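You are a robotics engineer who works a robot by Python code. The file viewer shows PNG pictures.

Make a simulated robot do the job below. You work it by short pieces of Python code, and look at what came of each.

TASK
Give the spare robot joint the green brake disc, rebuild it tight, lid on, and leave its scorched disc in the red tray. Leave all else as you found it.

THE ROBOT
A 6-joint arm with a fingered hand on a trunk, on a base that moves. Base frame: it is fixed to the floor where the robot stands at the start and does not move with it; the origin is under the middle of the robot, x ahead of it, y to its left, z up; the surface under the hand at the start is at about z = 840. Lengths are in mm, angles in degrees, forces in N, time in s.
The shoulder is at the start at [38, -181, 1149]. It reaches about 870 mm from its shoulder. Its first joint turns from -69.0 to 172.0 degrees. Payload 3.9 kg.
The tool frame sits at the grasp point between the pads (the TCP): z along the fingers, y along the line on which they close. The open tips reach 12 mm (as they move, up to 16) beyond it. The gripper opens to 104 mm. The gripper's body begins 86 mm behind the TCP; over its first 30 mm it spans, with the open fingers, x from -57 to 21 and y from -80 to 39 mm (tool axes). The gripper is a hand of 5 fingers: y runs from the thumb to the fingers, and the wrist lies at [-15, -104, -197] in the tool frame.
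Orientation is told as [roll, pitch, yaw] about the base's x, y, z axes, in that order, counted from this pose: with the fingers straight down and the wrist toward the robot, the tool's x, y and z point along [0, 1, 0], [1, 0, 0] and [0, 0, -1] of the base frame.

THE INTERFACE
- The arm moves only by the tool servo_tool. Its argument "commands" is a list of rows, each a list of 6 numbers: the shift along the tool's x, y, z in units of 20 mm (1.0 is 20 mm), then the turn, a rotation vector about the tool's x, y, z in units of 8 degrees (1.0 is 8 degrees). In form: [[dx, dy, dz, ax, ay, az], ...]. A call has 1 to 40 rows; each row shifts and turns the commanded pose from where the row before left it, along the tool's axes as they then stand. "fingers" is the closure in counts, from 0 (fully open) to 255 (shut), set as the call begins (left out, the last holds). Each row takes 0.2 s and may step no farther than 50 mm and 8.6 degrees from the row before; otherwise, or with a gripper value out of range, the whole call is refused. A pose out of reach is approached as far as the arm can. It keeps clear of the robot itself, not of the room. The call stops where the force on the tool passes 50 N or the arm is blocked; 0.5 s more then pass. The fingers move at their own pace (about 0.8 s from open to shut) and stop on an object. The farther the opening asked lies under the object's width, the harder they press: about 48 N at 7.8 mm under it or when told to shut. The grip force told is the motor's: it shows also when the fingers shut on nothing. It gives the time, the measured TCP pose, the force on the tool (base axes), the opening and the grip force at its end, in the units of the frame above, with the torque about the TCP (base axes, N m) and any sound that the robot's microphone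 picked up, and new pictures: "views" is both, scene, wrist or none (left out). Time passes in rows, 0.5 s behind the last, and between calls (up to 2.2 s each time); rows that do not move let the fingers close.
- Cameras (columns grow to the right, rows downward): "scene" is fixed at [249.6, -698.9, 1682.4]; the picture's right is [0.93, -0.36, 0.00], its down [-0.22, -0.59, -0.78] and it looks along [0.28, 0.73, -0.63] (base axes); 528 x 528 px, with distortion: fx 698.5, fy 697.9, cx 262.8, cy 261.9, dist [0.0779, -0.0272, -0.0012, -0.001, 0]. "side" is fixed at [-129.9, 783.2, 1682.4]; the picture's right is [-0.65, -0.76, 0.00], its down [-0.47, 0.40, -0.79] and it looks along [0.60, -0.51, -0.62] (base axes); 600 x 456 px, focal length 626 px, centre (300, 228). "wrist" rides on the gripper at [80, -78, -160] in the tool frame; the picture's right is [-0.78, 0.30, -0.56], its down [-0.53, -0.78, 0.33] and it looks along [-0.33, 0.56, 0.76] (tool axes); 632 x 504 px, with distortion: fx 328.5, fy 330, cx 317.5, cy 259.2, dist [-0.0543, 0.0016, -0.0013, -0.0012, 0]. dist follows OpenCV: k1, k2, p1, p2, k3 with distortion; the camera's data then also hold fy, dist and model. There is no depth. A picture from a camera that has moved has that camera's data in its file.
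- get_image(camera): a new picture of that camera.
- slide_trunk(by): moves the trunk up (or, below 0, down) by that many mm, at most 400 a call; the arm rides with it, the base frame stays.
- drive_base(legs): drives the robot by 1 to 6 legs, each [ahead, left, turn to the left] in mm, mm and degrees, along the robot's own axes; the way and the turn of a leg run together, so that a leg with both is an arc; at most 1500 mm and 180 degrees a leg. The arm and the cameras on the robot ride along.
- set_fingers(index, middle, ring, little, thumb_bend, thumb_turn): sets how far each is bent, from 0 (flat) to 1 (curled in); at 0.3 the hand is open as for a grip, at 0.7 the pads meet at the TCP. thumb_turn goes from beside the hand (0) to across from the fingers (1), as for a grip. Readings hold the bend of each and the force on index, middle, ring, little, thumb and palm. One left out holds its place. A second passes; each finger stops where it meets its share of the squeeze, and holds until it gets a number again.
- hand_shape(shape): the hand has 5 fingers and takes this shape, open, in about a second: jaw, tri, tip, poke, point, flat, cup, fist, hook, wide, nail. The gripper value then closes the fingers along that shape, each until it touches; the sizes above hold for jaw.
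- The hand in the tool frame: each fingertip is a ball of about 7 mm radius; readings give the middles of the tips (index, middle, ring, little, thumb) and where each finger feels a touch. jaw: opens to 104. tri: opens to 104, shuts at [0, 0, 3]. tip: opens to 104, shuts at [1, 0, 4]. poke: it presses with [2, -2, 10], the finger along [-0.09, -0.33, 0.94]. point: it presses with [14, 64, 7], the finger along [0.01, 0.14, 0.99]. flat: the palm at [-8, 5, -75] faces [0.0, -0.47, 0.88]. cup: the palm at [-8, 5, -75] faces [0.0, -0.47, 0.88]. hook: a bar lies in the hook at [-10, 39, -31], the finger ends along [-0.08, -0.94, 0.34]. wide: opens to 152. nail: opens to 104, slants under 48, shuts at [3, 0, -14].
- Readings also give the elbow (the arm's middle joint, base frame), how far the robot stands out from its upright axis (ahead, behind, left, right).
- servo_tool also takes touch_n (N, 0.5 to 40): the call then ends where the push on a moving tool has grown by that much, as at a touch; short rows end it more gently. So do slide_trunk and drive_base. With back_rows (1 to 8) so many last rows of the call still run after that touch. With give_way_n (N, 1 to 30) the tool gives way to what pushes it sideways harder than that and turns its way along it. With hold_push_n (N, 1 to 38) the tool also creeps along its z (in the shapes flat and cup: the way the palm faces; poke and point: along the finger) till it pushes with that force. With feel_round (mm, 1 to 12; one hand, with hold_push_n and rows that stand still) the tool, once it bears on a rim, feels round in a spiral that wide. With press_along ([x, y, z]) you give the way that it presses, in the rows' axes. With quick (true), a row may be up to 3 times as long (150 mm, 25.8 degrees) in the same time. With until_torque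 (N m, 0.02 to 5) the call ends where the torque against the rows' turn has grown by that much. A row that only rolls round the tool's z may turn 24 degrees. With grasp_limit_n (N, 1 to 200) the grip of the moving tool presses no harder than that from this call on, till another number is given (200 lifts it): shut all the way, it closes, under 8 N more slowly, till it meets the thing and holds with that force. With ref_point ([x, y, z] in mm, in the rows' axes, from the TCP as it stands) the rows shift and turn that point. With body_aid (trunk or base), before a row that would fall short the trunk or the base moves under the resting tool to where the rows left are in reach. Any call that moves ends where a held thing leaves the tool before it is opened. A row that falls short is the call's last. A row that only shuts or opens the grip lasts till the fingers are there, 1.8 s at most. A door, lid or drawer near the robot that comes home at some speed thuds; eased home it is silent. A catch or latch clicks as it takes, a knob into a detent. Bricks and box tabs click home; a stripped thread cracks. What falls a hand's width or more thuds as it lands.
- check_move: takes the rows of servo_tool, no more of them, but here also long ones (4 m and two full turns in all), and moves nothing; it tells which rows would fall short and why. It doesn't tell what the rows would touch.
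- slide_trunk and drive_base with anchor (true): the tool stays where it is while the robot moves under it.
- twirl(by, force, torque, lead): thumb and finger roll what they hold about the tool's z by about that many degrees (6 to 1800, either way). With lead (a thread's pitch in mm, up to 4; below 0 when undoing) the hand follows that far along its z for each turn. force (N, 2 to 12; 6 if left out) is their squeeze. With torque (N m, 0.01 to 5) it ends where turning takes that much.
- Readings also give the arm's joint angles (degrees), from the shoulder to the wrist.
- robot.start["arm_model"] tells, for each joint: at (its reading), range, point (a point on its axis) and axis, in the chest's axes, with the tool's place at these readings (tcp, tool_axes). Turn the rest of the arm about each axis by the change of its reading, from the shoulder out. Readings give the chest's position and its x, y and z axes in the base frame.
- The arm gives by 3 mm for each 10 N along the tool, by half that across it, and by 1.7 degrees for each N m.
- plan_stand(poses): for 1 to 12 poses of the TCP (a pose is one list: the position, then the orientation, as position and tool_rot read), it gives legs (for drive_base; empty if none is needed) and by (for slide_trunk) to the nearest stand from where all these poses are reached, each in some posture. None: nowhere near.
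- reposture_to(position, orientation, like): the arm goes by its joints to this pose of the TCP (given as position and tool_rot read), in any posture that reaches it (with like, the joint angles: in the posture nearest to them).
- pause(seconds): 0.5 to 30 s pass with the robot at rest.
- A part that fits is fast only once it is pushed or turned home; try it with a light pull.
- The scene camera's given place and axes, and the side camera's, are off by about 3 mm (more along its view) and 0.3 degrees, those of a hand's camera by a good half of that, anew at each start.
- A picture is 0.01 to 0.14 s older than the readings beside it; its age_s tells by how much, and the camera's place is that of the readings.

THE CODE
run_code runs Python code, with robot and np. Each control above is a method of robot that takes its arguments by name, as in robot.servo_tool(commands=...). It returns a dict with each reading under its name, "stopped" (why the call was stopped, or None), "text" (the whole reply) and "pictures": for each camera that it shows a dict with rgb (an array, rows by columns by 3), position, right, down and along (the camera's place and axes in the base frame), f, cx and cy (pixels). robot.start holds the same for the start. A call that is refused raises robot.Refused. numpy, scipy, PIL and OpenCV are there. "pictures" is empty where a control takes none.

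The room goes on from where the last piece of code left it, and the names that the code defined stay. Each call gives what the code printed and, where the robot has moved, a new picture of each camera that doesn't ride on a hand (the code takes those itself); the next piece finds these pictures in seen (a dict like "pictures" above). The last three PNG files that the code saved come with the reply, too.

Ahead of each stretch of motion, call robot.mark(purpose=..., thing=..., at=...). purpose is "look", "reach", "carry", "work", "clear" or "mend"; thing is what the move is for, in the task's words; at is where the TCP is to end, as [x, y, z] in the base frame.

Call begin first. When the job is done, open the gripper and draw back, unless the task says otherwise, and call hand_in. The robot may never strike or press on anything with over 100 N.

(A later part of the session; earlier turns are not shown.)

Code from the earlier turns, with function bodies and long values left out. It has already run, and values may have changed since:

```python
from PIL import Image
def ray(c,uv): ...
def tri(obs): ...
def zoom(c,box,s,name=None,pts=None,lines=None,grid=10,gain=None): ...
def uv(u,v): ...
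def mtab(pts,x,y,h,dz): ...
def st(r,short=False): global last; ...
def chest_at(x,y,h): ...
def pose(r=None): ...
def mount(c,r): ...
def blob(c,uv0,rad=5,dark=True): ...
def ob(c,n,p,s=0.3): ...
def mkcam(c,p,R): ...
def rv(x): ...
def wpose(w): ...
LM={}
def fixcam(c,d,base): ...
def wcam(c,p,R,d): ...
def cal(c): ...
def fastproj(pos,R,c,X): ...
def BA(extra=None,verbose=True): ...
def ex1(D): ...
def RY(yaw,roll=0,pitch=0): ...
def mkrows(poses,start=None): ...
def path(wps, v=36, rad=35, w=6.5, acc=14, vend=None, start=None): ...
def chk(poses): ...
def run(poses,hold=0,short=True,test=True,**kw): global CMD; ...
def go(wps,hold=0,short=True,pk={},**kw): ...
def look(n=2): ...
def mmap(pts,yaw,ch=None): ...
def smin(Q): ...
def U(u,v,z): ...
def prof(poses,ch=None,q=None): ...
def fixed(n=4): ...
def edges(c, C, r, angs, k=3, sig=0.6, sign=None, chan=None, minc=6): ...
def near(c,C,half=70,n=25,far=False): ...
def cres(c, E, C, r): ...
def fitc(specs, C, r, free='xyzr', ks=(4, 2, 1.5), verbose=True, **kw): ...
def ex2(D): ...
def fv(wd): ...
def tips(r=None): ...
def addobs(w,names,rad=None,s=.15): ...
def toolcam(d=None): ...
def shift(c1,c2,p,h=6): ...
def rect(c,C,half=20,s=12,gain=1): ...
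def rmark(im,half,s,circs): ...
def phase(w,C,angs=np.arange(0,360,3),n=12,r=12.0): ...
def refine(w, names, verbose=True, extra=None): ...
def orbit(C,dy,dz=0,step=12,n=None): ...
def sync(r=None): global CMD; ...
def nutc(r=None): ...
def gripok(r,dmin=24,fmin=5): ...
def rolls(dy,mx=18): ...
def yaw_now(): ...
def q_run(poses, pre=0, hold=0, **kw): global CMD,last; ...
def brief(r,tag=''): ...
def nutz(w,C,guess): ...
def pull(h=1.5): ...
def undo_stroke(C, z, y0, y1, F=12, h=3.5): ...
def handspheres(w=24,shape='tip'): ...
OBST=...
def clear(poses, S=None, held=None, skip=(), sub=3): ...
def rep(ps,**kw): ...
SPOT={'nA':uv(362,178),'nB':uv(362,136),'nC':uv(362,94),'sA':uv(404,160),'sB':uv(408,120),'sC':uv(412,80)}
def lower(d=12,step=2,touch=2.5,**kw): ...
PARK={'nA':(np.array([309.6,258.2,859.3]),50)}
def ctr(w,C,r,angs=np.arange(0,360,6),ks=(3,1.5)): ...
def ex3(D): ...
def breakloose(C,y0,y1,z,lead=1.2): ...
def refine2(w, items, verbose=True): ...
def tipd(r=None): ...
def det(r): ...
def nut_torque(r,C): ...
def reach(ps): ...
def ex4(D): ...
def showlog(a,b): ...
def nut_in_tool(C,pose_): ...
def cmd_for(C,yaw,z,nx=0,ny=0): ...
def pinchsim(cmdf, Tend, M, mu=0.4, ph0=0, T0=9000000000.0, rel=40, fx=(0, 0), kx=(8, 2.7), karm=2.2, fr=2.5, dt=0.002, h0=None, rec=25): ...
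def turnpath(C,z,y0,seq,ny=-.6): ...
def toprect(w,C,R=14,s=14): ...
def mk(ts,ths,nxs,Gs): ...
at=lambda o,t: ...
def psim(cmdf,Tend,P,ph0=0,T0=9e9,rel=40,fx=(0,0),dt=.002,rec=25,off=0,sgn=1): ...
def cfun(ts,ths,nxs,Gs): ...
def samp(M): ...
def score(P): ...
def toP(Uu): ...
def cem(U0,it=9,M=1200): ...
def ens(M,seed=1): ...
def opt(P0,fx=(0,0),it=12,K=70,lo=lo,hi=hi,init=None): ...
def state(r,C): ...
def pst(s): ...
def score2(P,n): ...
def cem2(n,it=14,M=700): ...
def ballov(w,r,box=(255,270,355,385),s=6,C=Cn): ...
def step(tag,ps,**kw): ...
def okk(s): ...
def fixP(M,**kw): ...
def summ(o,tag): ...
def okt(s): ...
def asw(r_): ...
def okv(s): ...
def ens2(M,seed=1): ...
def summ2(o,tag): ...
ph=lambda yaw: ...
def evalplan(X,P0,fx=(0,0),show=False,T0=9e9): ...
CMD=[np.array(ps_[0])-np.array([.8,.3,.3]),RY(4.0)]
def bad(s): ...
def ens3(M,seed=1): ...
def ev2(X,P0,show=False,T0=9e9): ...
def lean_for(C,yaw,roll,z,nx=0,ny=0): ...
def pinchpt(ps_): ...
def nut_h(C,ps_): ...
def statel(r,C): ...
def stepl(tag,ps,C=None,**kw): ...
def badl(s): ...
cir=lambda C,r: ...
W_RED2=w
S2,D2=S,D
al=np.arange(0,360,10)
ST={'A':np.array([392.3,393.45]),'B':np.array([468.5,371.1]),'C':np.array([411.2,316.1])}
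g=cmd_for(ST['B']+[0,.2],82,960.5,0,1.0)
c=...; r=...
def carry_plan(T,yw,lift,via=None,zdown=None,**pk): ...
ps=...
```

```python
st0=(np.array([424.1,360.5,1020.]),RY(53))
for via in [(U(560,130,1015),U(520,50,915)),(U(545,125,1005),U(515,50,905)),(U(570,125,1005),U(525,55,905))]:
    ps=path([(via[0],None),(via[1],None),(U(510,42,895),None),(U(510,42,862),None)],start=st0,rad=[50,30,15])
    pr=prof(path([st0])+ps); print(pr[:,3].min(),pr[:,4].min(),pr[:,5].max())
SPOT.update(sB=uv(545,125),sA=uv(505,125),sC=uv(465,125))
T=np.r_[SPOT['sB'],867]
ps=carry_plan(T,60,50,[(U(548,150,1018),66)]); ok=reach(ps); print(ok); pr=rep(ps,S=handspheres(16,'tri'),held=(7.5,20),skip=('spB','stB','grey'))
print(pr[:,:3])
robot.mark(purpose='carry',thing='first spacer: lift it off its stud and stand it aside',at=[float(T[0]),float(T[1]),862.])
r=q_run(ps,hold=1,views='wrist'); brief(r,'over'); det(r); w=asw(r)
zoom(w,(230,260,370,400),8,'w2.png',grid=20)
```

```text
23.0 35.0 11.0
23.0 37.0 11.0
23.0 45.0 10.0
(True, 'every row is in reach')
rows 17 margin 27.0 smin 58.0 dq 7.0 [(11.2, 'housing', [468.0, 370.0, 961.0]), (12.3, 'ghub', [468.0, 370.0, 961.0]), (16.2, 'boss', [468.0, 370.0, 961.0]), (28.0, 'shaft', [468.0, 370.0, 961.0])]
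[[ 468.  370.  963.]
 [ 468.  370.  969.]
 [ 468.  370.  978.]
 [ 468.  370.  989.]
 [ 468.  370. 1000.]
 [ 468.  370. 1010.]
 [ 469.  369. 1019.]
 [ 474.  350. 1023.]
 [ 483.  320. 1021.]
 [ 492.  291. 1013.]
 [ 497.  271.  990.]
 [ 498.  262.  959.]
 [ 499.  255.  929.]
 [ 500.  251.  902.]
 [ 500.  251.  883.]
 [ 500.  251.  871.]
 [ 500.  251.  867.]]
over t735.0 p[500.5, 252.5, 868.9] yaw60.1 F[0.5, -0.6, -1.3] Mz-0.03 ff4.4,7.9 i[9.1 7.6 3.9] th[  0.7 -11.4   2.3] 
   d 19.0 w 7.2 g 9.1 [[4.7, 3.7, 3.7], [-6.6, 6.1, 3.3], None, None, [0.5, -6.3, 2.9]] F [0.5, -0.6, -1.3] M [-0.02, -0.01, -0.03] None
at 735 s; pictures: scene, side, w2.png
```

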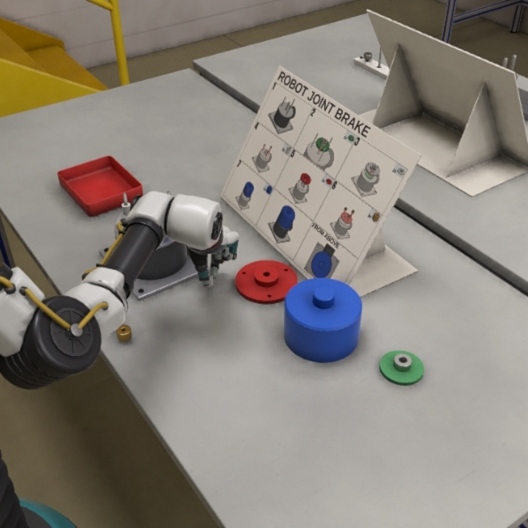

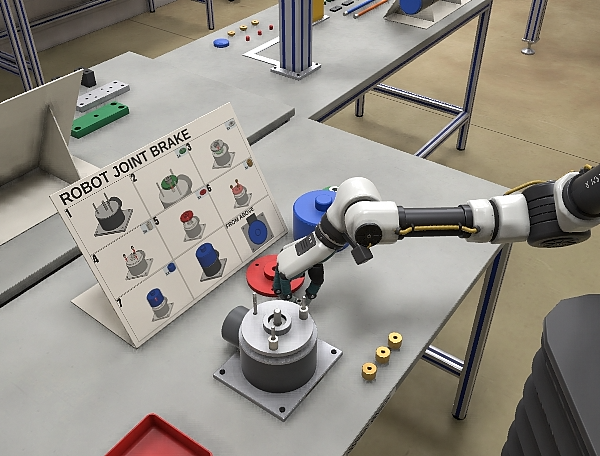

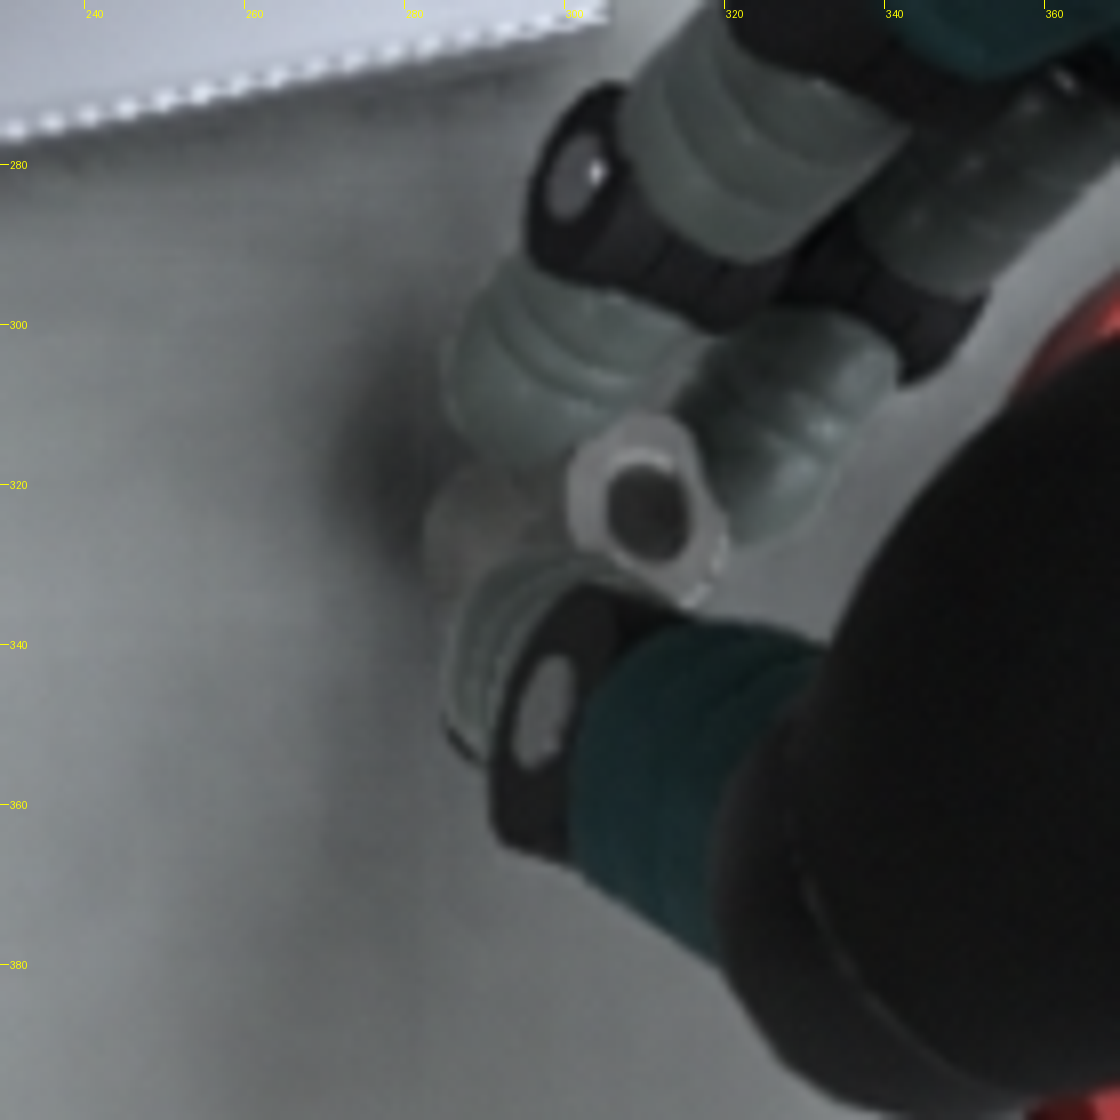

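```python
W_SP=w
def setdown(name,yw,d=10,touch=2.6):
    xy=CMD[0][:2].copy(); r=q_run([(CMD[0]-[0,0,1.5*(i+1)],CMD[1]) for i in range(int(np.ceil(d/1.5)))],touch_n=touch); brief(r,'touch')
    if r['stopped']:
        CMD[1]=RY(yw); CMD[0]=np.r_[xy,r['position'][2]]; PARK[name]=(CMD[0].copy(),yw)
    return r
r=setdown('sB',60)
if r['stopped'] and r['position'][2]<864.5:
    del OBST['spB']; OBST['psB']=(*SPOT['sB'],7.5,863.5)
    p0=CMD[0].copy(); g=cmd_for(ST['A'],52,960.0,0,0.3)
    ps=path([(p0+[0,0,50],None),(U(535,150,1020),56),(np.r_[g[0][:2],1030],52),g],rad=[25,45,22],vend=3)
    ok=reach(ps); print(ok); pr=rep(ps,S=handspheres(27,'tri'),skip=('psB','spA'))
    print(pr[:,:3])
```

```text
STOP stopped in row 7: the force on the tool changed by as much as was asked; the commanded pose now lies on the row's line, as far along as the tool got
touch t737.0 p[498.9, 250.5, 860.3] yaw60.1 F[-0.2, 0.6, 1.5] Mz0.03 ff4.9,8.2 i[9.1 7.6 3.9] th[  1.1 -11.3   3.1] 
(True, 'every row is in reach')
rows 14 margin 20.0 smin 55.0 dq 11.0 [(6.5, 'grey', [392.0, 393.0, 960.0]), (8.6, 'stA', [392.0, 393.0, 960.0]), (13.7, 'ghub', [392.0, 393.0, 960.0]), (19.0, 'housing', [392.0, 393.0, 960.0])]
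[[ 500.  251.  870.]
 [ 500.  251.  892.]
 [ 498.  254.  926.]
 [ 493.  260.  959.]
 [ 487.  268.  992.]
 [ 473.  287. 1016.]
 [ 453.  313. 1023.]
 [ 432.  340. 1026.]
 [ 412.  368. 1028.]
 [ 393.  392. 1019.]
 [ 392.  393.  992.]
 [ 392.  393.  974.]
 [ 392.  393.  963.]
 [ 392.  393.  960.]]
at 737 s; pictures: scene, side
```

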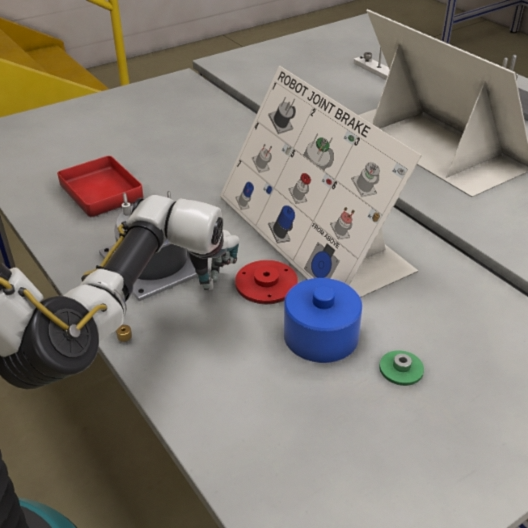

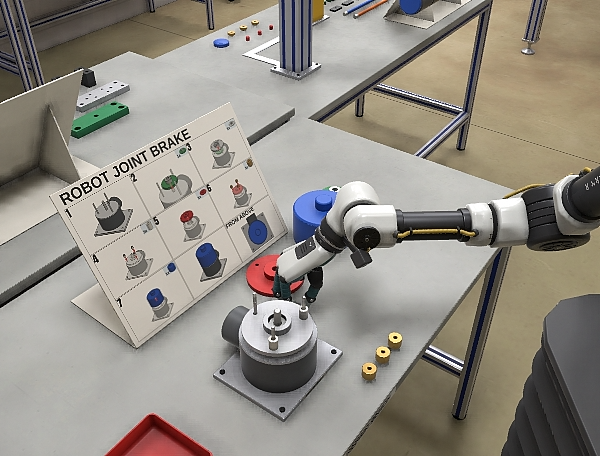

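```python
w=look(2); zoom(w,(260,280,360,380),6,'w1.png',grid=20)
robot.mark(purpose='reach',thing='second spacer',at=[float(x) for x in g[0]])
r=q_run(ps,pre=1,hold=1,fingers=fv(27)); brief(r,'down')
if not r['stopped'] and np.linalg.norm(r['ft_force'])<4:
    w=look(2); refine(w,['s-+','s--','tB','tC']); Image.fromarray(w['rgb']).save('w.png')
    r=q_run([],hold=2,fingers=255,grasp_limit_n=9); brief(r,'grip'); det(r); print(r['fingertips'],r['finger forces'])
    w=look(2); zoom(w,(260,280,360,380),6,'w2.png',grid=20)
```

```text
down t741.2 p[392.0, 393.9, 962.0] yaw52.1 F[0.0, 0.0, -0.1] Mz0.01 ff0.0,0.0 i[ 7.5 20.3  4.2] th[ -0.5 -21.9   3.3] 
  refine n 2 d [-0.6 -0.2 -1.1  0.1 -0.1 -0.1] res 1.5732057104946762 pose [391.3 393.4 960.6] [-0.  -0.1 52. ]
grip t742.8 p[391.6, 393.2, 961.0] yaw52.1 F[-0.4, -0.24, 0.09] Mz-0.02 ff4.8,8.8 i[10.5  7.4  3.9] th[-1.2 -9.9  3.6] 
   d 17.3 w 6.8 g 8.9 [[5.8, 5.8, 3.9], [-6.0, 7.1, 2.7], None, None, [-0.6, -5.3, 2.1]] F [-1.1, -0.4, -0.2] M [0.02, -0.02, -0.02] None
[[10.5, 7.4, 3.9], [-9.1, 10.0, 3.0], [-25.2, -6.5, -59.1], [-36.2, -7.7, -65.5], [-1.2, -9.9, 3.6]] [4.8, 2.7, 0.0, 0.0, 8.8, 0.0]
at 743 s; pictures: scene, side, w1.png, w.png, w2.png
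```

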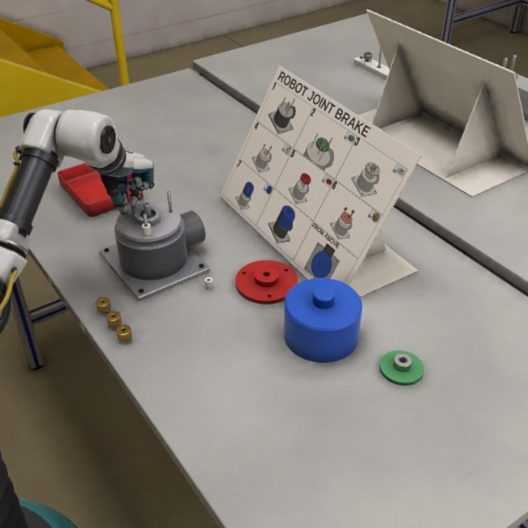

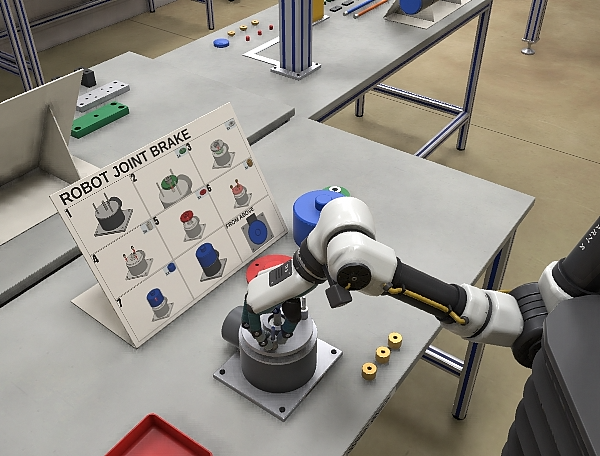

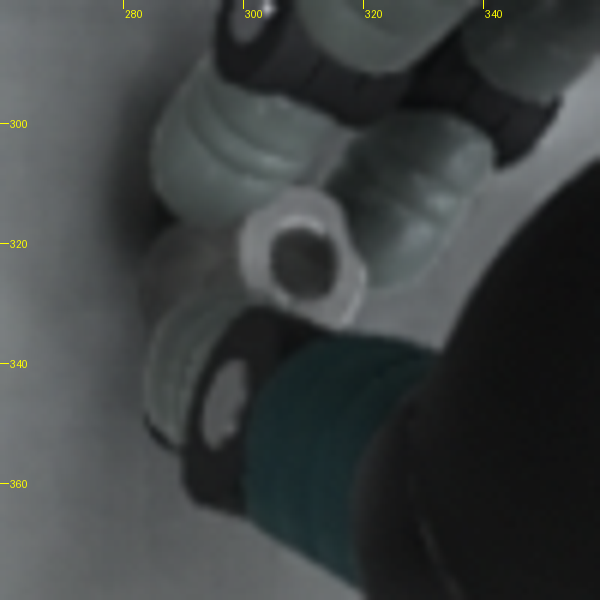

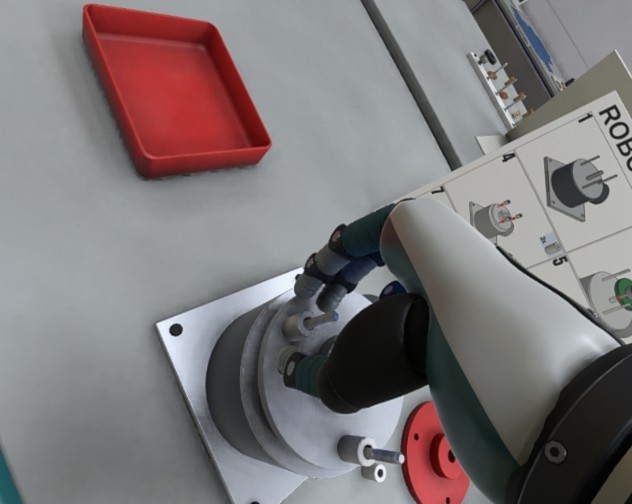

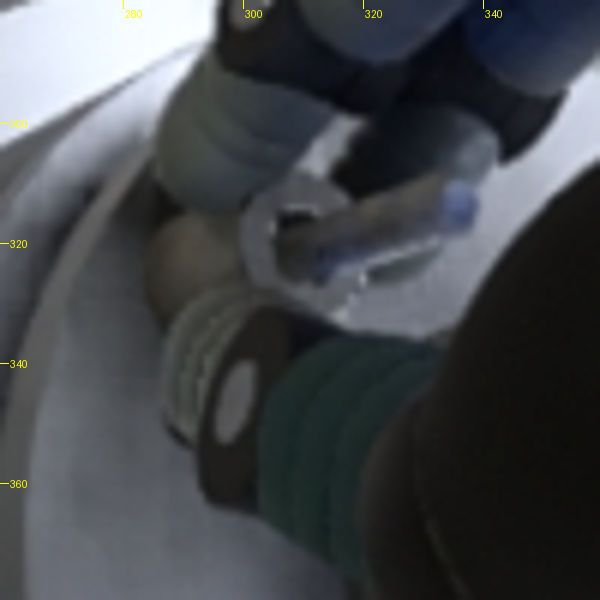

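```python
T=np.r_[SPOT['sA'],865]
ps=carry_plan(T,52,52,[(U(505,152,1022),52)]); ok=reach(ps); print(ok); pr=rep(ps,S=handspheres(16,'tri'),held=(7.5,20),skip=('spA','stA','grey'))
print(pr[:,:3].tolist())
c_=clear(ps,S=handspheres(16,'tri'),held=(7.5,20),skip=('spA','stA','grey'))
if ok[0] and c_[0][0]>8 and pr[:,4].min()>25:
    robot.mark(purpose='carry',thing='second spacer: lift it off its stud and stand it aside',at=[float(T[0]),float(T[1]),860.])
    r=q_run(ps,hold=1,views='wrist'); brief(r,'over'); det(r); w=asw(r)
    if not r['stopped'] and tipd(r)>15: r=setdown('sA',52)
    w=look(2); zoom(w,(200,220,420,440),4,'w2.png',grid=20)
```

```text
(True, 'every row is in reach')
rows 18 margin 20.0 smin 47.0 dq 12.0 [(7.2, 'psB', [461.0, 241.0, 865.0]), (10.7, 'housing', [392.0, 393.0, 961.0]), (10.8, 'ghub', [392.0, 393.0, 961.0]), (15.5, 'stC', [432.0, 313.0, 1023.0])]
[[392.0, 393.0, 962.0], [392.0, 393.0, 969.0], [392.0, 393.0, 978.0], [392.0, 393.0, 990.0], [392.0, 393.0, 1002.0], [392.0, 393.0, 1012.0], [393.0, 392.0, 1021.0], [402.0, 373.0, 1025.0], [417.0, 343.0, 1024.0], [432.0, 313.0, 1023.0], [446.0, 284.0, 1018.0], [455.0, 263.0, 994.0], [458.0, 254.0, 962.0], [460.0, 247.0, 930.0], [461.0, 242.0, 902.0], [461.0, 241.0, 882.0], [461.0, 241.0, 870.0], [461.0, 241.0, 865.0]]
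at 743 s; pictures: scene, side
```

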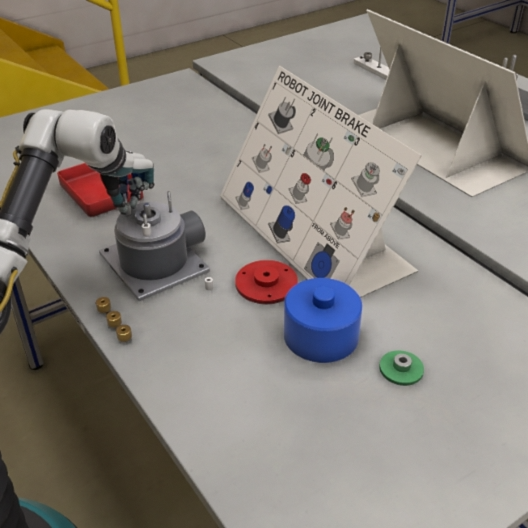

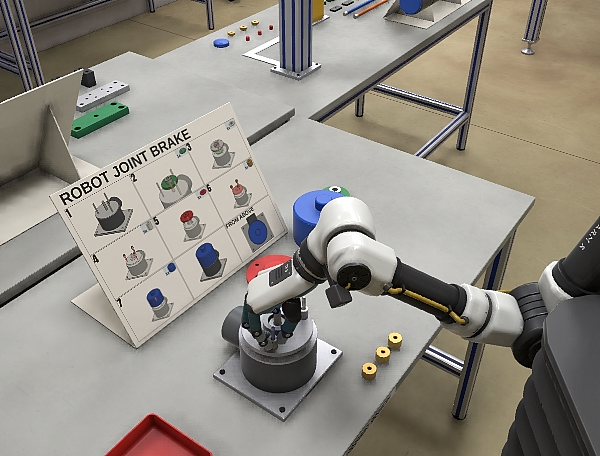

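```python
SPOT.update(sA=uv(495,125),sC=uv(447,122))
T=np.r_[SPOT['sA'],865]
ps=carry_plan(T,54,52,[(U(500,150,1024),53)]); ok=reach(ps); print(ok); pr=rep(ps,S=handspheres(27,'tri'),held=(7.5,20),skip=('spA','stA','grey','housing','ghub'))
c_=clear(ps[6:],S=handspheres(16,'tri'),held=(7.5,20),skip=('spA','stA','grey','ghub')); print(c_)
if ok[0] and c_[0][0]>8 and pr[:,4].min()>25:
    robot.mark(purpose='carry',thing='second spacer: lift it off its stud and stand it aside',at=[float(T[0]),float(T[1]),860.])
    r=q_run(ps,hold=1,views='wrist'); brief(r,'over'); det(r); w=asw(r)
    if not r['stopped'] and tipd(r)>15: r=setdown('sA',54)
    w=look(2); zoom(w,(200,220,420,440),4,'w2.png',grid=20)
```

```text
(True, 'every row is in reach')
rows 18 margin 20.0 smin 43.0 dq 13.0 [(12.3, 'psB', [451.0, 239.0, 865.0]), (16.1, 'stC', [433.0, 301.0, 1023.0]), (26.5, 'shaft', [396.0, 385.0, 1022.0]), (29.3, 'stB', [392.0, 393.0, 961.0])]
[(14.3, 'psB', [451.0, 239.0, 865.0]), (16.1, 'stC', [433.0, 301.0, 1023.0]), (18.4, 'housing', [451.0, 239.0, 865.0]), (26.5, 'shaft', [396.0, 385.0, 1022.0])]
over t746.8 p[450.5, 237.9, 863.6] yaw54.2 F[0.0, 0.5, 0.5] Mz0.03 ff7.1,8.5 i[8.6 9.  4.2] th[ 0.7 -9.9  3.3] 
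   d 18.9 w 5.9 g 9.0 [[5.8, 6.2, 4.6], [-5.2, 7.0, 4.1], None, None, [-0.3, -5.9, 2.9]] F [0.0, 0.5, 0.5] M [-0.02, 0.02, 0.03] None
  STOP stopped in row 7: the force on the tool changed by as much as was asked; the commanded pose now lies on the row's line, as far along as the tool got
touch t748.7 p[450.8, 239.7, 859.5] yaw54.2 F[-0.5, -0.3, 1.5] Mz-0.01 ff7.1,8.4 i[8.6 9.  4.2] th[ 0.7 -9.9  3.3]
at 749 s; pictures: scene, side, w2.png
```

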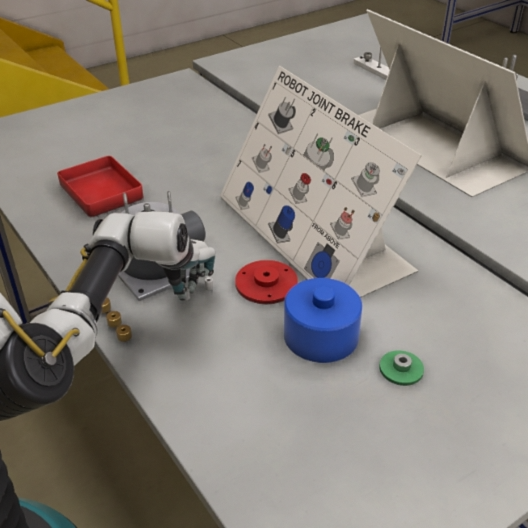

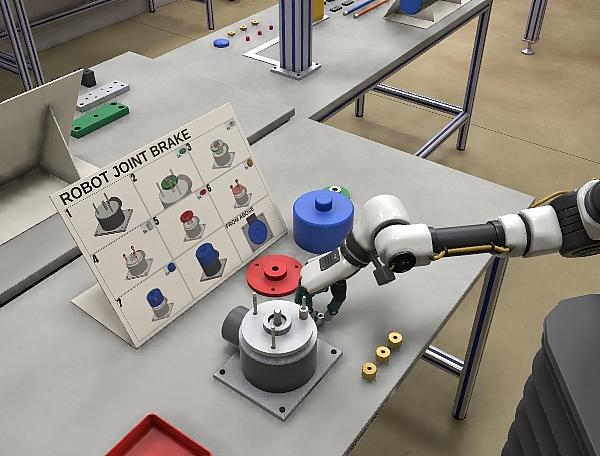

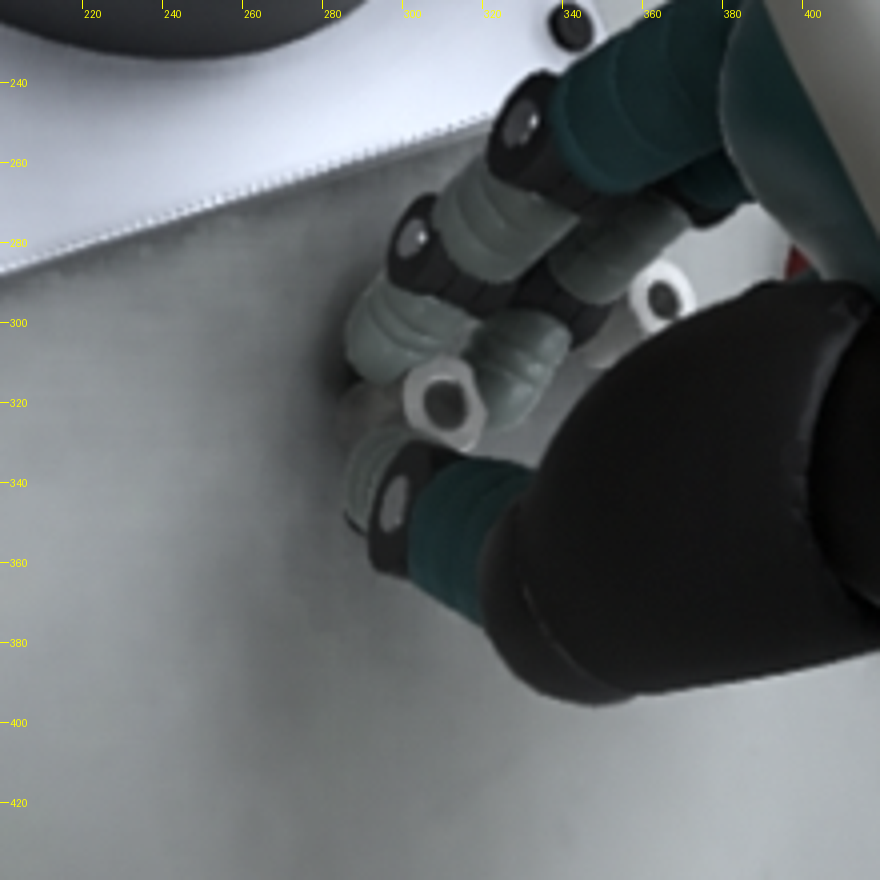

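```python
del OBST['spA']; OBST['psA']=(*SPOT['sA'],7.5,862.5)
p0=CMD[0].copy(); g=cmd_for(ST['C']+[-.3,.3],-6,960.0,0,0.3)
ps=path([(p0+[0,0,45],None),(U(492,140,1000),22),(np.r_[g[0][:2]+[2,-6],1030],-2),(g[0]+[0,0,38],-6),g],rad=[22,40,18,12],vend=3,w=7.5)
ok=reach(ps); print(ok); pr=rep(ps,S=handspheres(27,'tri'),skip=('psA','spC','grey'))
print(pr[:,:6].tolist())
rows=np.array(mkrows(ps)); print((np.linalg.norm(rows[:,3:],axis=1)*8).max())
c_=clear(ps,S=handspheres(27,'tri'),skip=('psA','spC','grey'))
if ok[0] and c_[0][0]>6 and pr[:,4].min()>25:
    robot.mark(purpose='reach',thing='third spacer',at=[float(x) for x in g[0]])
    r=q_run(ps,pre=1,hold=1,fingers=fv(27)); brief(r,'down')
    if not r['stopped'] and np.linalg.norm(r['ft_force'])<4:
        w=look(2); refine(w,['s-+','s++','tA','tB']); Image.fromarray(w['rgb']).save('w.png')
        r=q_run([],hold=2,fingers=255,grasp_limit_n=9); brief(r,'grip'); det(r); print(r['fingertips'],r['finger forces'])
        w=look(2); zoom(w,(260,280,360,380),6,'w2.png',grid=20)
```

```text
(True, 'every row is in reach')
rows 14 margin 14.0 smin 56.0 dq 11.0 [(8.8, 'ghub', [411.0, 316.0, 960.0]), (9.1, 'stC', [411.0, 316.0, 987.0]), (10.9, 'psB', [451.0, 239.0, 863.0]), (17.7, 'housing', [451.0, 239.0, 863.0])]
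[[451.0, 239.0, 869.0, 38.0, 82.0, 1.0], [451.0, 239.0, 892.0, 34.0, 76.0, 4.0], [450.0, 241.0, 923.0, 29.0, 66.0, 10.0], [449.0, 245.0, 945.0, 26.0, 60.0, 8.0], [447.0, 248.0, 966.0, 23.0, 57.0, 8.0], [444.0, 254.0, 986.0, 21.0, 56.0, 9.0], [439.0, 264.0, 1001.0, 21.0, 60.0, 9.0], [431.0, 278.0, 1013.0, 17.0, 67.0, 11.0], [421.0, 295.0, 1022.0, 14.0, 76.0, 11.0], [412.0, 312.0, 1020.0, 14.0, 85.0, 10.0], [411.0, 316.0, 993.0, 18.0, 91.0, 5.0], [411.0, 316.0, 974.0, 20.0, 94.0, 3.0], [411.0, 316.0, 963.0, 20.0, 95.0, 2.0], [411.0, 316.0, 960.0, 20.0, 95.0, 0.0]]
7.238269008417775
down t752.9 p[410.1, 318.5, 958.7] yaw-6.0 F[-0.5, 0.6, -0.2] Mz-0.01 ff0.0,0.1 i[ 8.2 20.2  3.8] th[  0.4 -22.9   2.6] 
  refine n 2 d [ 0.1 -0.7  0.1 -0.  -0.   0. ] res 0.3954710350369339 pose [409.5 317.8 959.1] [-0.1  0.  -6. ]
grip t754.5 p[410.1, 318.4, 958.9] yaw-6.0 F[0.24, 0.1, 0.3] Mz0.02 ff3.3,6.5 i[8.8 7.6 3. ] th[  0.3 -11.3   3.2] 
   d 18.9 w 4.8 g 6.9 [[5.2, 4.9, 3.8], [-4.5, 7.3, 4.3], None, None, [-0.5, -5.6, 3.5]] F [0.6, -0.7, 0.5] M [-0.02, 0.01, 0.02] None
[[8.8, 7.6, 3.0], [-8.5, 10.0, 4.1], [-24.8, -6.7, -58.6], [-35.8, -8.0, -65.4], [0.3, -11.3, 3.2]] [3.3, 4.6, 0.0, 0.0, 6.5, 0.1]
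at 754 s; pictures: scene, side, w.png, w2.png
```

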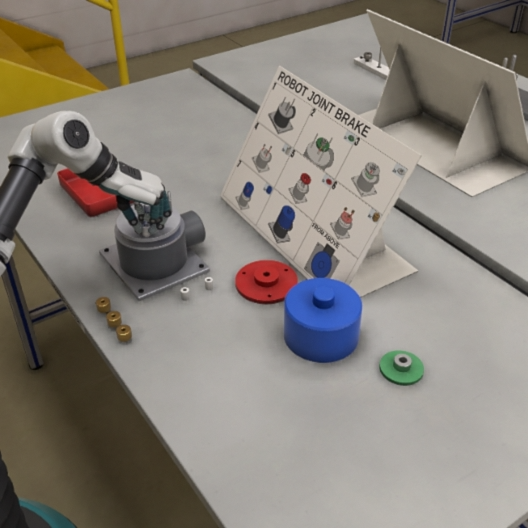

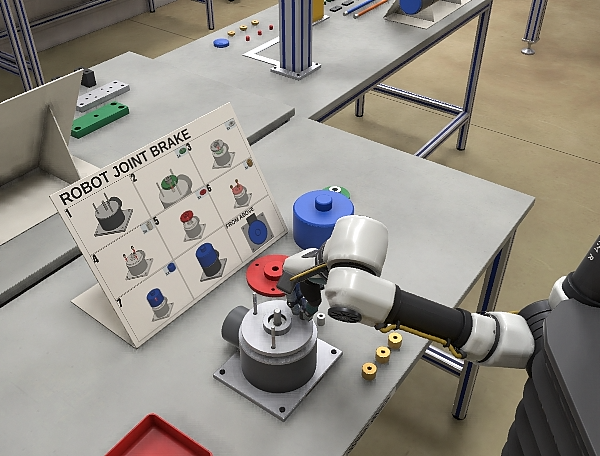

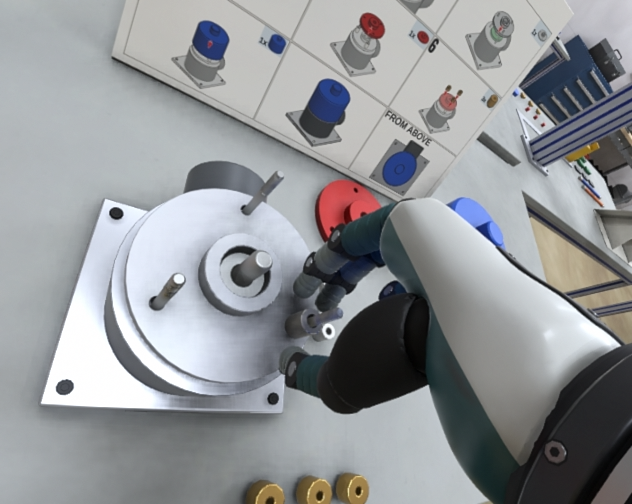

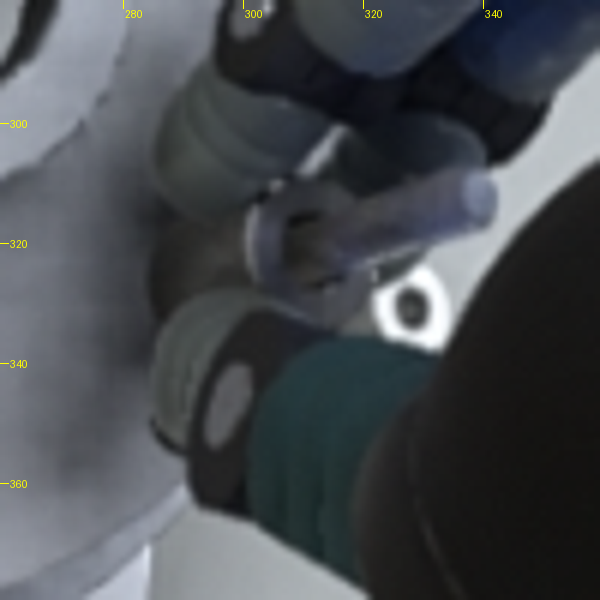

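```python
T=np.r_[SPOT['sC'],863]
for yw in (30,40,50):
    ps=carry_plan(T,yw,51,[(U(452,142,1018),yw*.3)],w=7.5); ok=reach(ps+[(T-[0,0,8],RY(yw))]); print(yw,ok); pr=rep(ps,S=handspheres(27,'tri'),held=(7.5,18),skip=('spC','stC','grey','ghub'))
    if ok[0] and pr[:,4].min()>25 and pr[:,3].min()>5: break
c_=clear(ps,S=handspheres(27,'tri'),held=(7.5,18),skip=('spC','stC','grey','ghub'))
if ok[0] and c_[0][0]>6 and pr[:,4].min()>25:
    robot.mark(purpose='carry',thing='third spacer: lift it off its stud and stand it aside',at=[float(T[0]),float(T[1]),858.])
    r=q_run(ps,hold=1,views='wrist'); brief(r,'over'); det(r); w=asw(r)
    if not r['stopped'] and tipd(r)>15: r=setdown('sC',yw)
    w=look(2); zoom(w,(200,220,420,440),4,'w2.png',grid=20)
    S,D=fixed(3)
```

```text
30 (True, 'every row is in reach')
rows 16 margin 12.0 smin 54.0 dq 11.0 [(7.0, 'psA', [405.0, 224.0, 863.0]), (12.7, 'housing', [411.0, 316.0, 961.0]), (25.0, 'shaft', [411.0, 316.0, 978.0]), (37.4, 'pC', [405.0, 224.0, 863.0])]
over t758.2 p[405.9, 224.5, 863.1] yaw30.1 F[-0.1, 0.1, 0.0] Mz-0.01 ff3.4,5.7 i[8.8 7.6 3. ] th[  0.3 -11.3   3.2] 
   d 18.9 w 5.7 g 6.0 [[4.7, 4.8, 3.9], [-5.2, 7.2, 4.6], None, None, [0.4, -5.7, 2.7]] F [-0.1, 0.1, 0.0] M [0.03, 0.01, -0.01] None
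  STOP stopped in row 7: the force on the tool changed by as much as was asked; the commanded pose now lies on the row's line, as far along as the tool got
touch t760.1 p[404.6, 225.0, 857.0] yaw30.1 F[-0.3, -1.3, 1.9] Mz0.0 ff3.8,7.3 i[8.8 7.6 3. ] th[ -0.7 -11.2   3.3]
at 760 s; pictures: scene, side, w2.png
```

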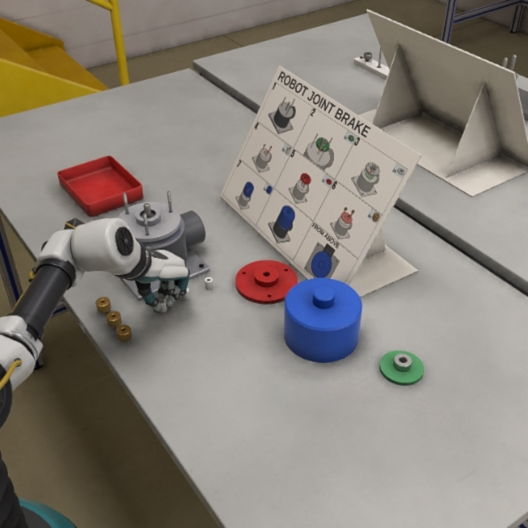

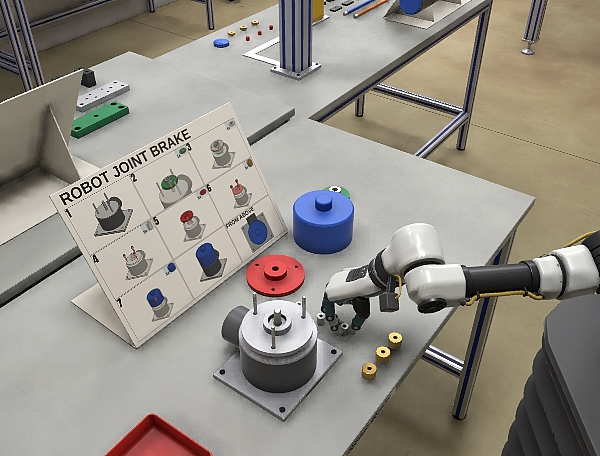

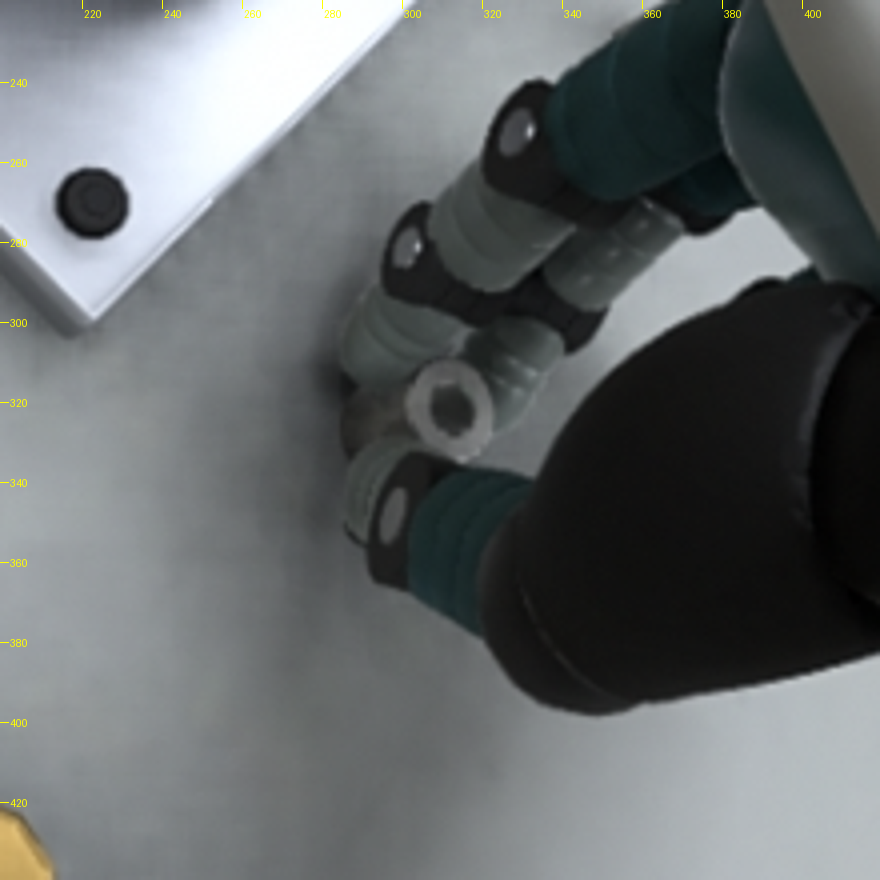

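```python
S3,D3=S,D
cw=cal(W_RED2); cd=cal(D2); cs=cal(S2); pp,RR=W_RED2['pose']
tool=lambda X:(np.array(X)-pp)@RR
zoom(cd,(235,205,325,285),14,'d.png',grid=10); zoom(cs,(235,215,325,300),14,'s.png',grid=10); zoom(cw,(260,180,460,430),5,'w.png',grid=20)
print(tool(tri([(cw,[287.5,376]),(cd,[292.7,262.5])])[0]),tool(tri([(cw,[311.5,255.5]),(cd,[257.8,269.7])])[0]),tool(tri([(cw,[337,230]),(cd,[255,260.2])])[0]))
```

```text
[ 10.1 -36.  -20.8] [ 18.   32.3 -12.9] [ 20.4  36.5 -39. ]
at 760 s; pictures: d.png, s.png, w.png
```

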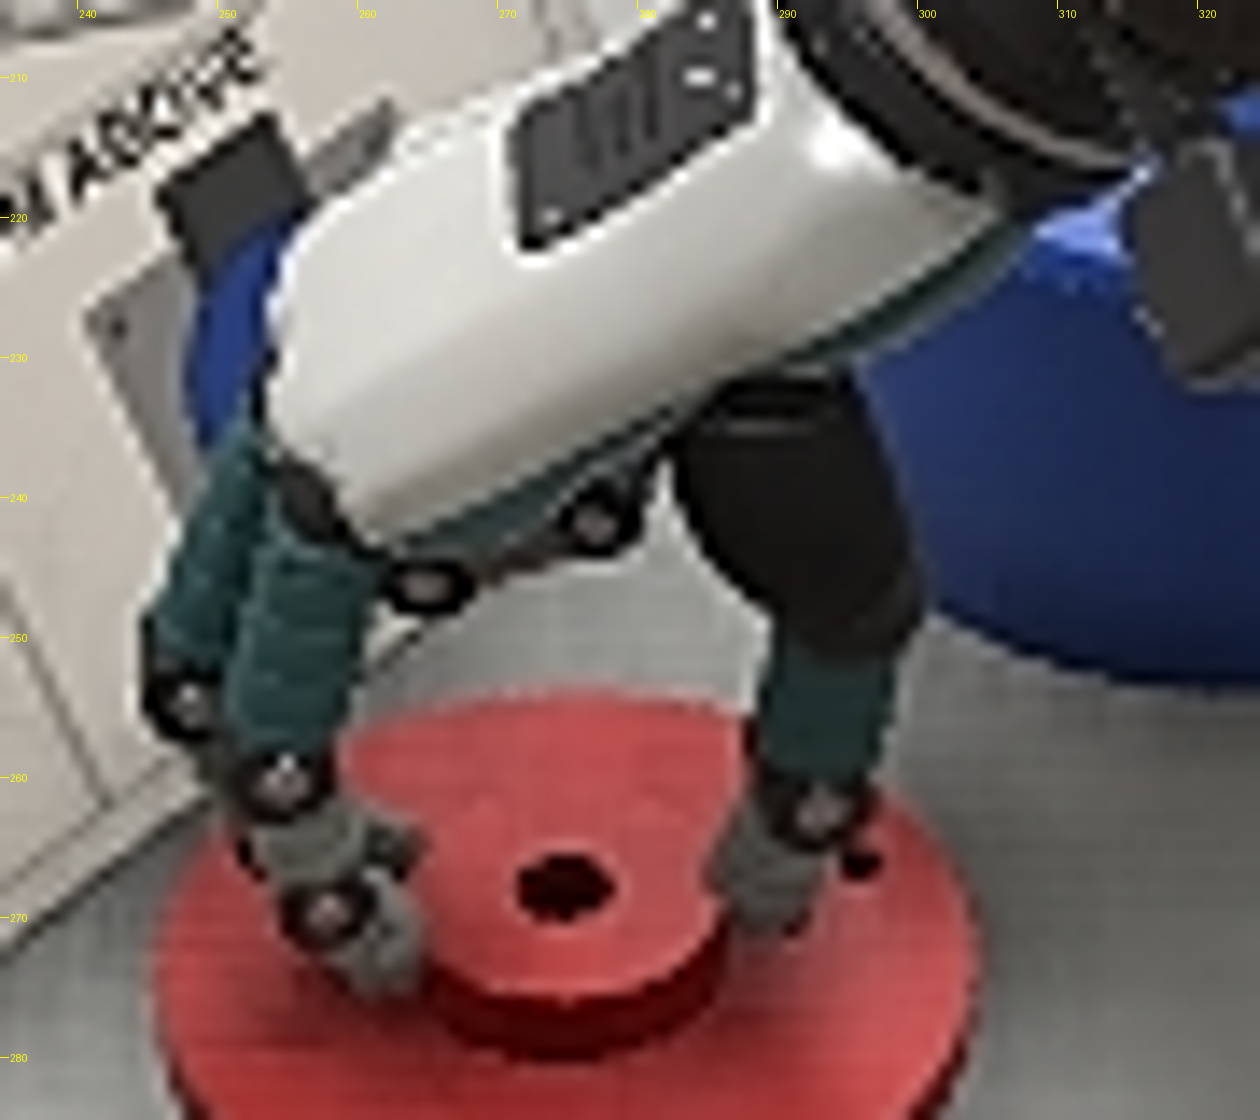

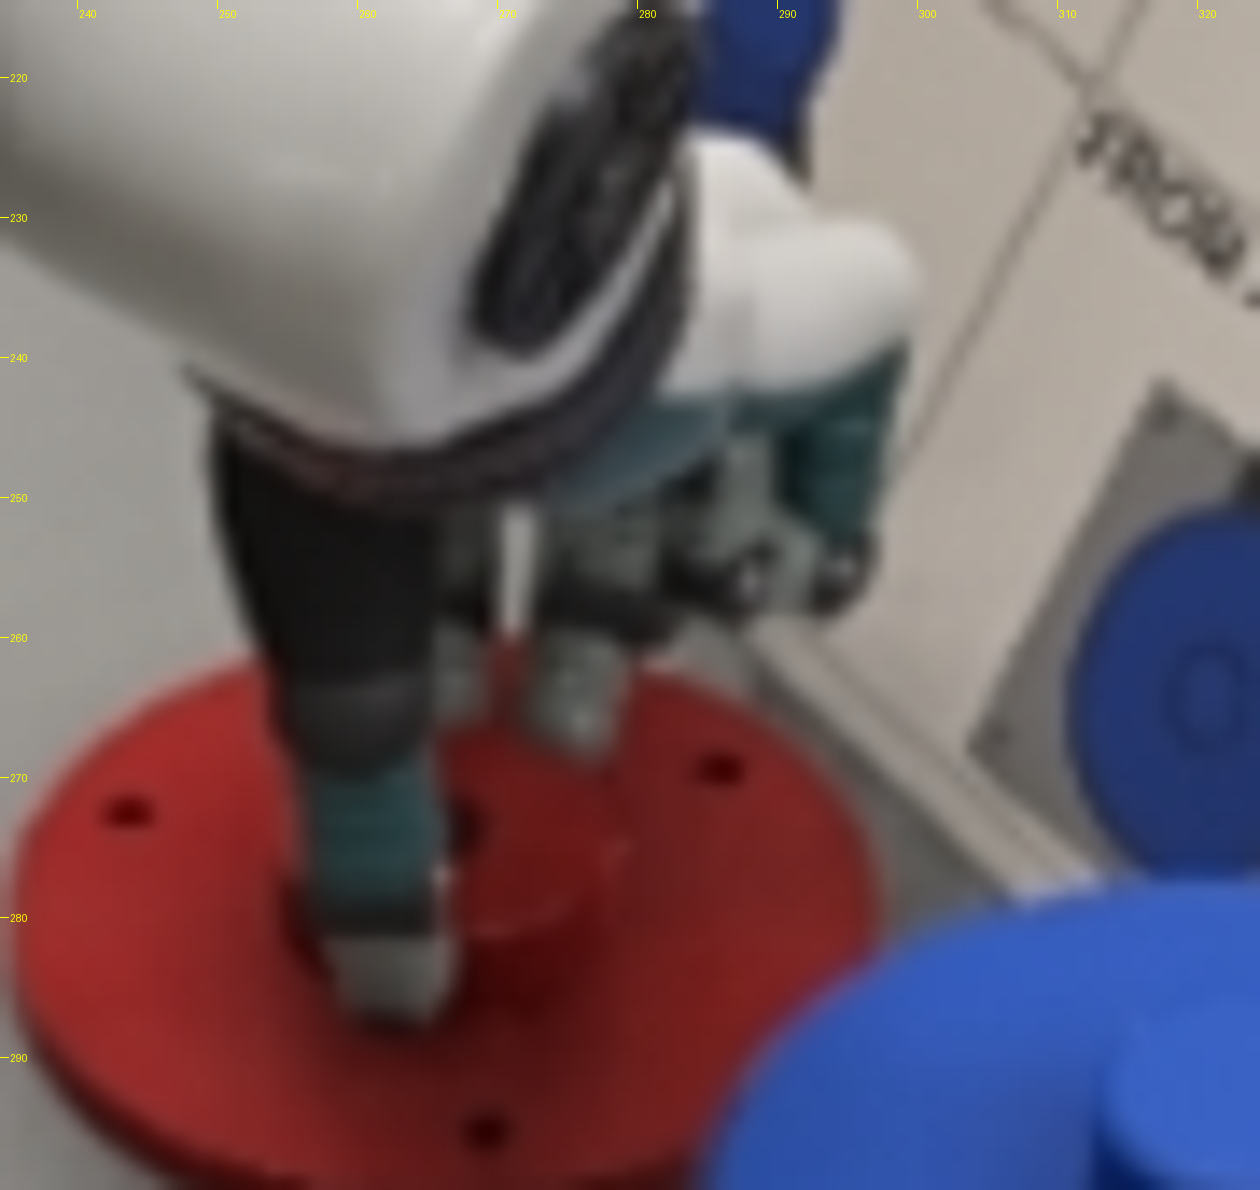

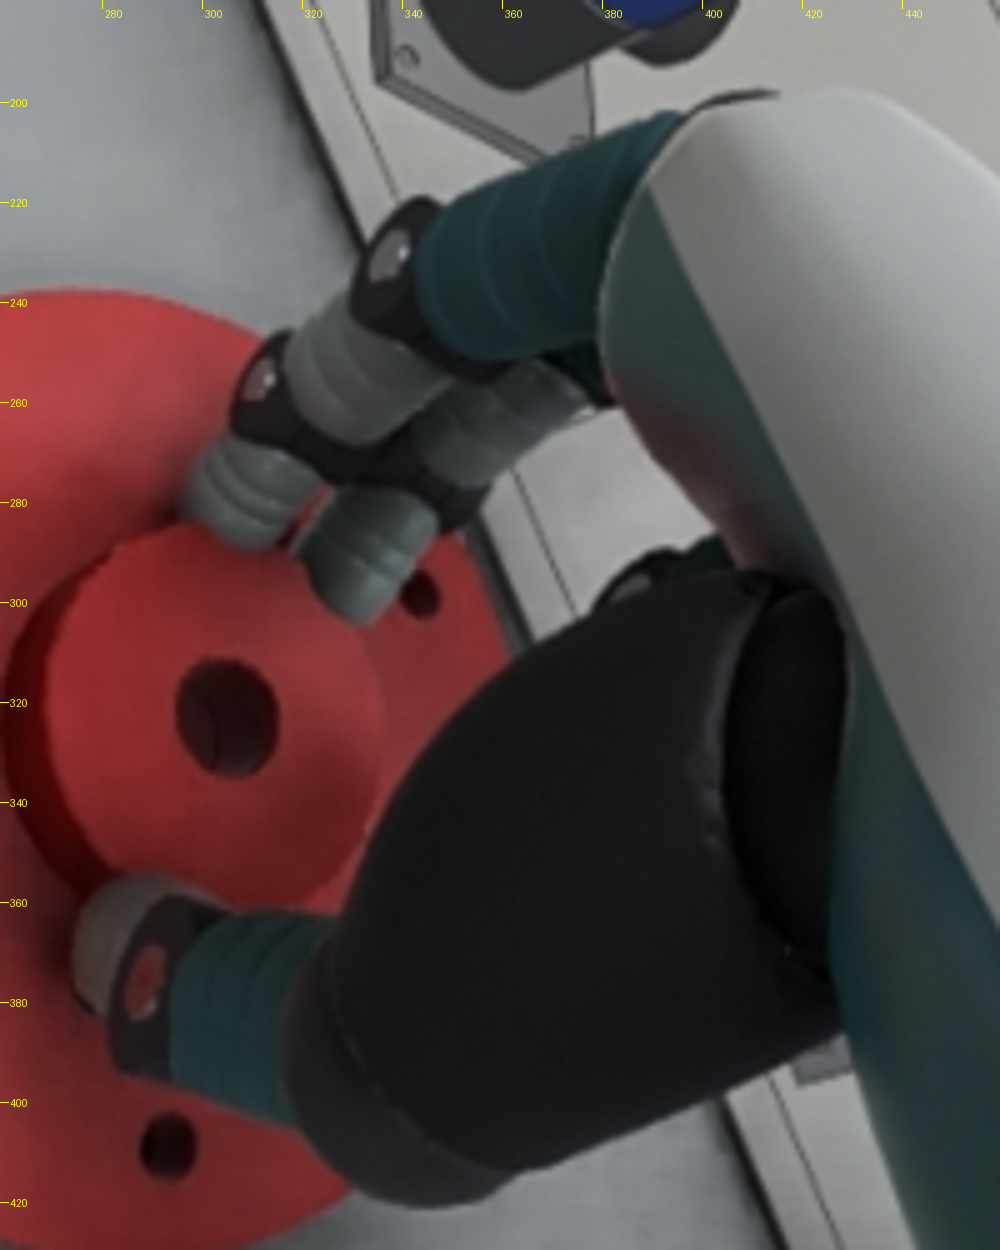

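```python
def onx(c,uvp,x):
    d=ray(c,uvp)[0]@RR; o=tool(c['position']); t=(x-o[0])/d[0]; return o+t*d
print('ring caps',onx(cd,[264.8,246.3],-16),onx(cd,[277,241.8],-17),'middle cap',onx(cd,[248,254.6],1))
print('little caps',onx(cs,[294.7,254.8],-52),onx(cs,[288,256],-49))
del OBST['spC']; OBST['psC']=(*SPOT['sC'],7.5,862.5)
cs=cal(S3); cd=cal(D3)
xg=fitc([(cd,np.arange(0,360,4)),(cs,np.arange(100,250,4))],[424.1,360.8,942],57.7,ks=(2,1.5))
xgh=fitc([(cd,al),(cs,al)],[424.1,360.8,954.6],22.5,ks=(2,1.5))
GC=(xg[:2]+xgh[:2])/2
p0=CMD[0].copy(); g=cmd_for(GC,50,955.8,0,0.8); up=(g[0]+[0,0,52],g[1])
ps=path([(p0+[0,0,45],None),(U(452,140,1005),38),(up[0]+[-2,-10,22],49),up],rad=[22,40,16],w=7.5)
ok=reach(ps); print(ok); pr=rep(ps,S=handspheres(27,'tri'),skip=('psC',))
print(pr[:,:3].tolist())
```

```text
ring caps [-16.   17.6 -43. ] [-17.   -6.4 -52.4] middle cap [  1.   50.3 -37.9]
little caps [-52.   -0.4 -55.9] [-49.  -37.9 -80.9]
  fit [424.  361.2 942.4  57.8] med|res| 0.12 n 113
  fit [424.  361.4 953.8  21.9] med|res| 0.18 n 54
(True, 'every row is in reach')
rows 10 margin 13.0 smin 40.0 dq 10.0 [(4.8, 'psA', [405.0, 224.0, 860.0]), (18.3, 'stC', [412.0, 283.0, 1014.0]), (19.7, 'stB', [423.0, 361.0, 1008.0]), (24.1, 'shaft', [423.0, 361.0, 1008.0])]
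[[405.0, 224.0, 866.0], [405.0, 225.0, 889.0], [406.0, 228.0, 924.0], [406.0, 234.0, 958.0], [407.0, 245.0, 990.0], [410.0, 272.0, 1011.0], [415.0, 305.0, 1019.0], [420.0, 338.0, 1027.0], [423.0, 357.0, 1016.0], [423.0, 361.0, 1008.0]]
at 760 s; pictures: scene, side
```

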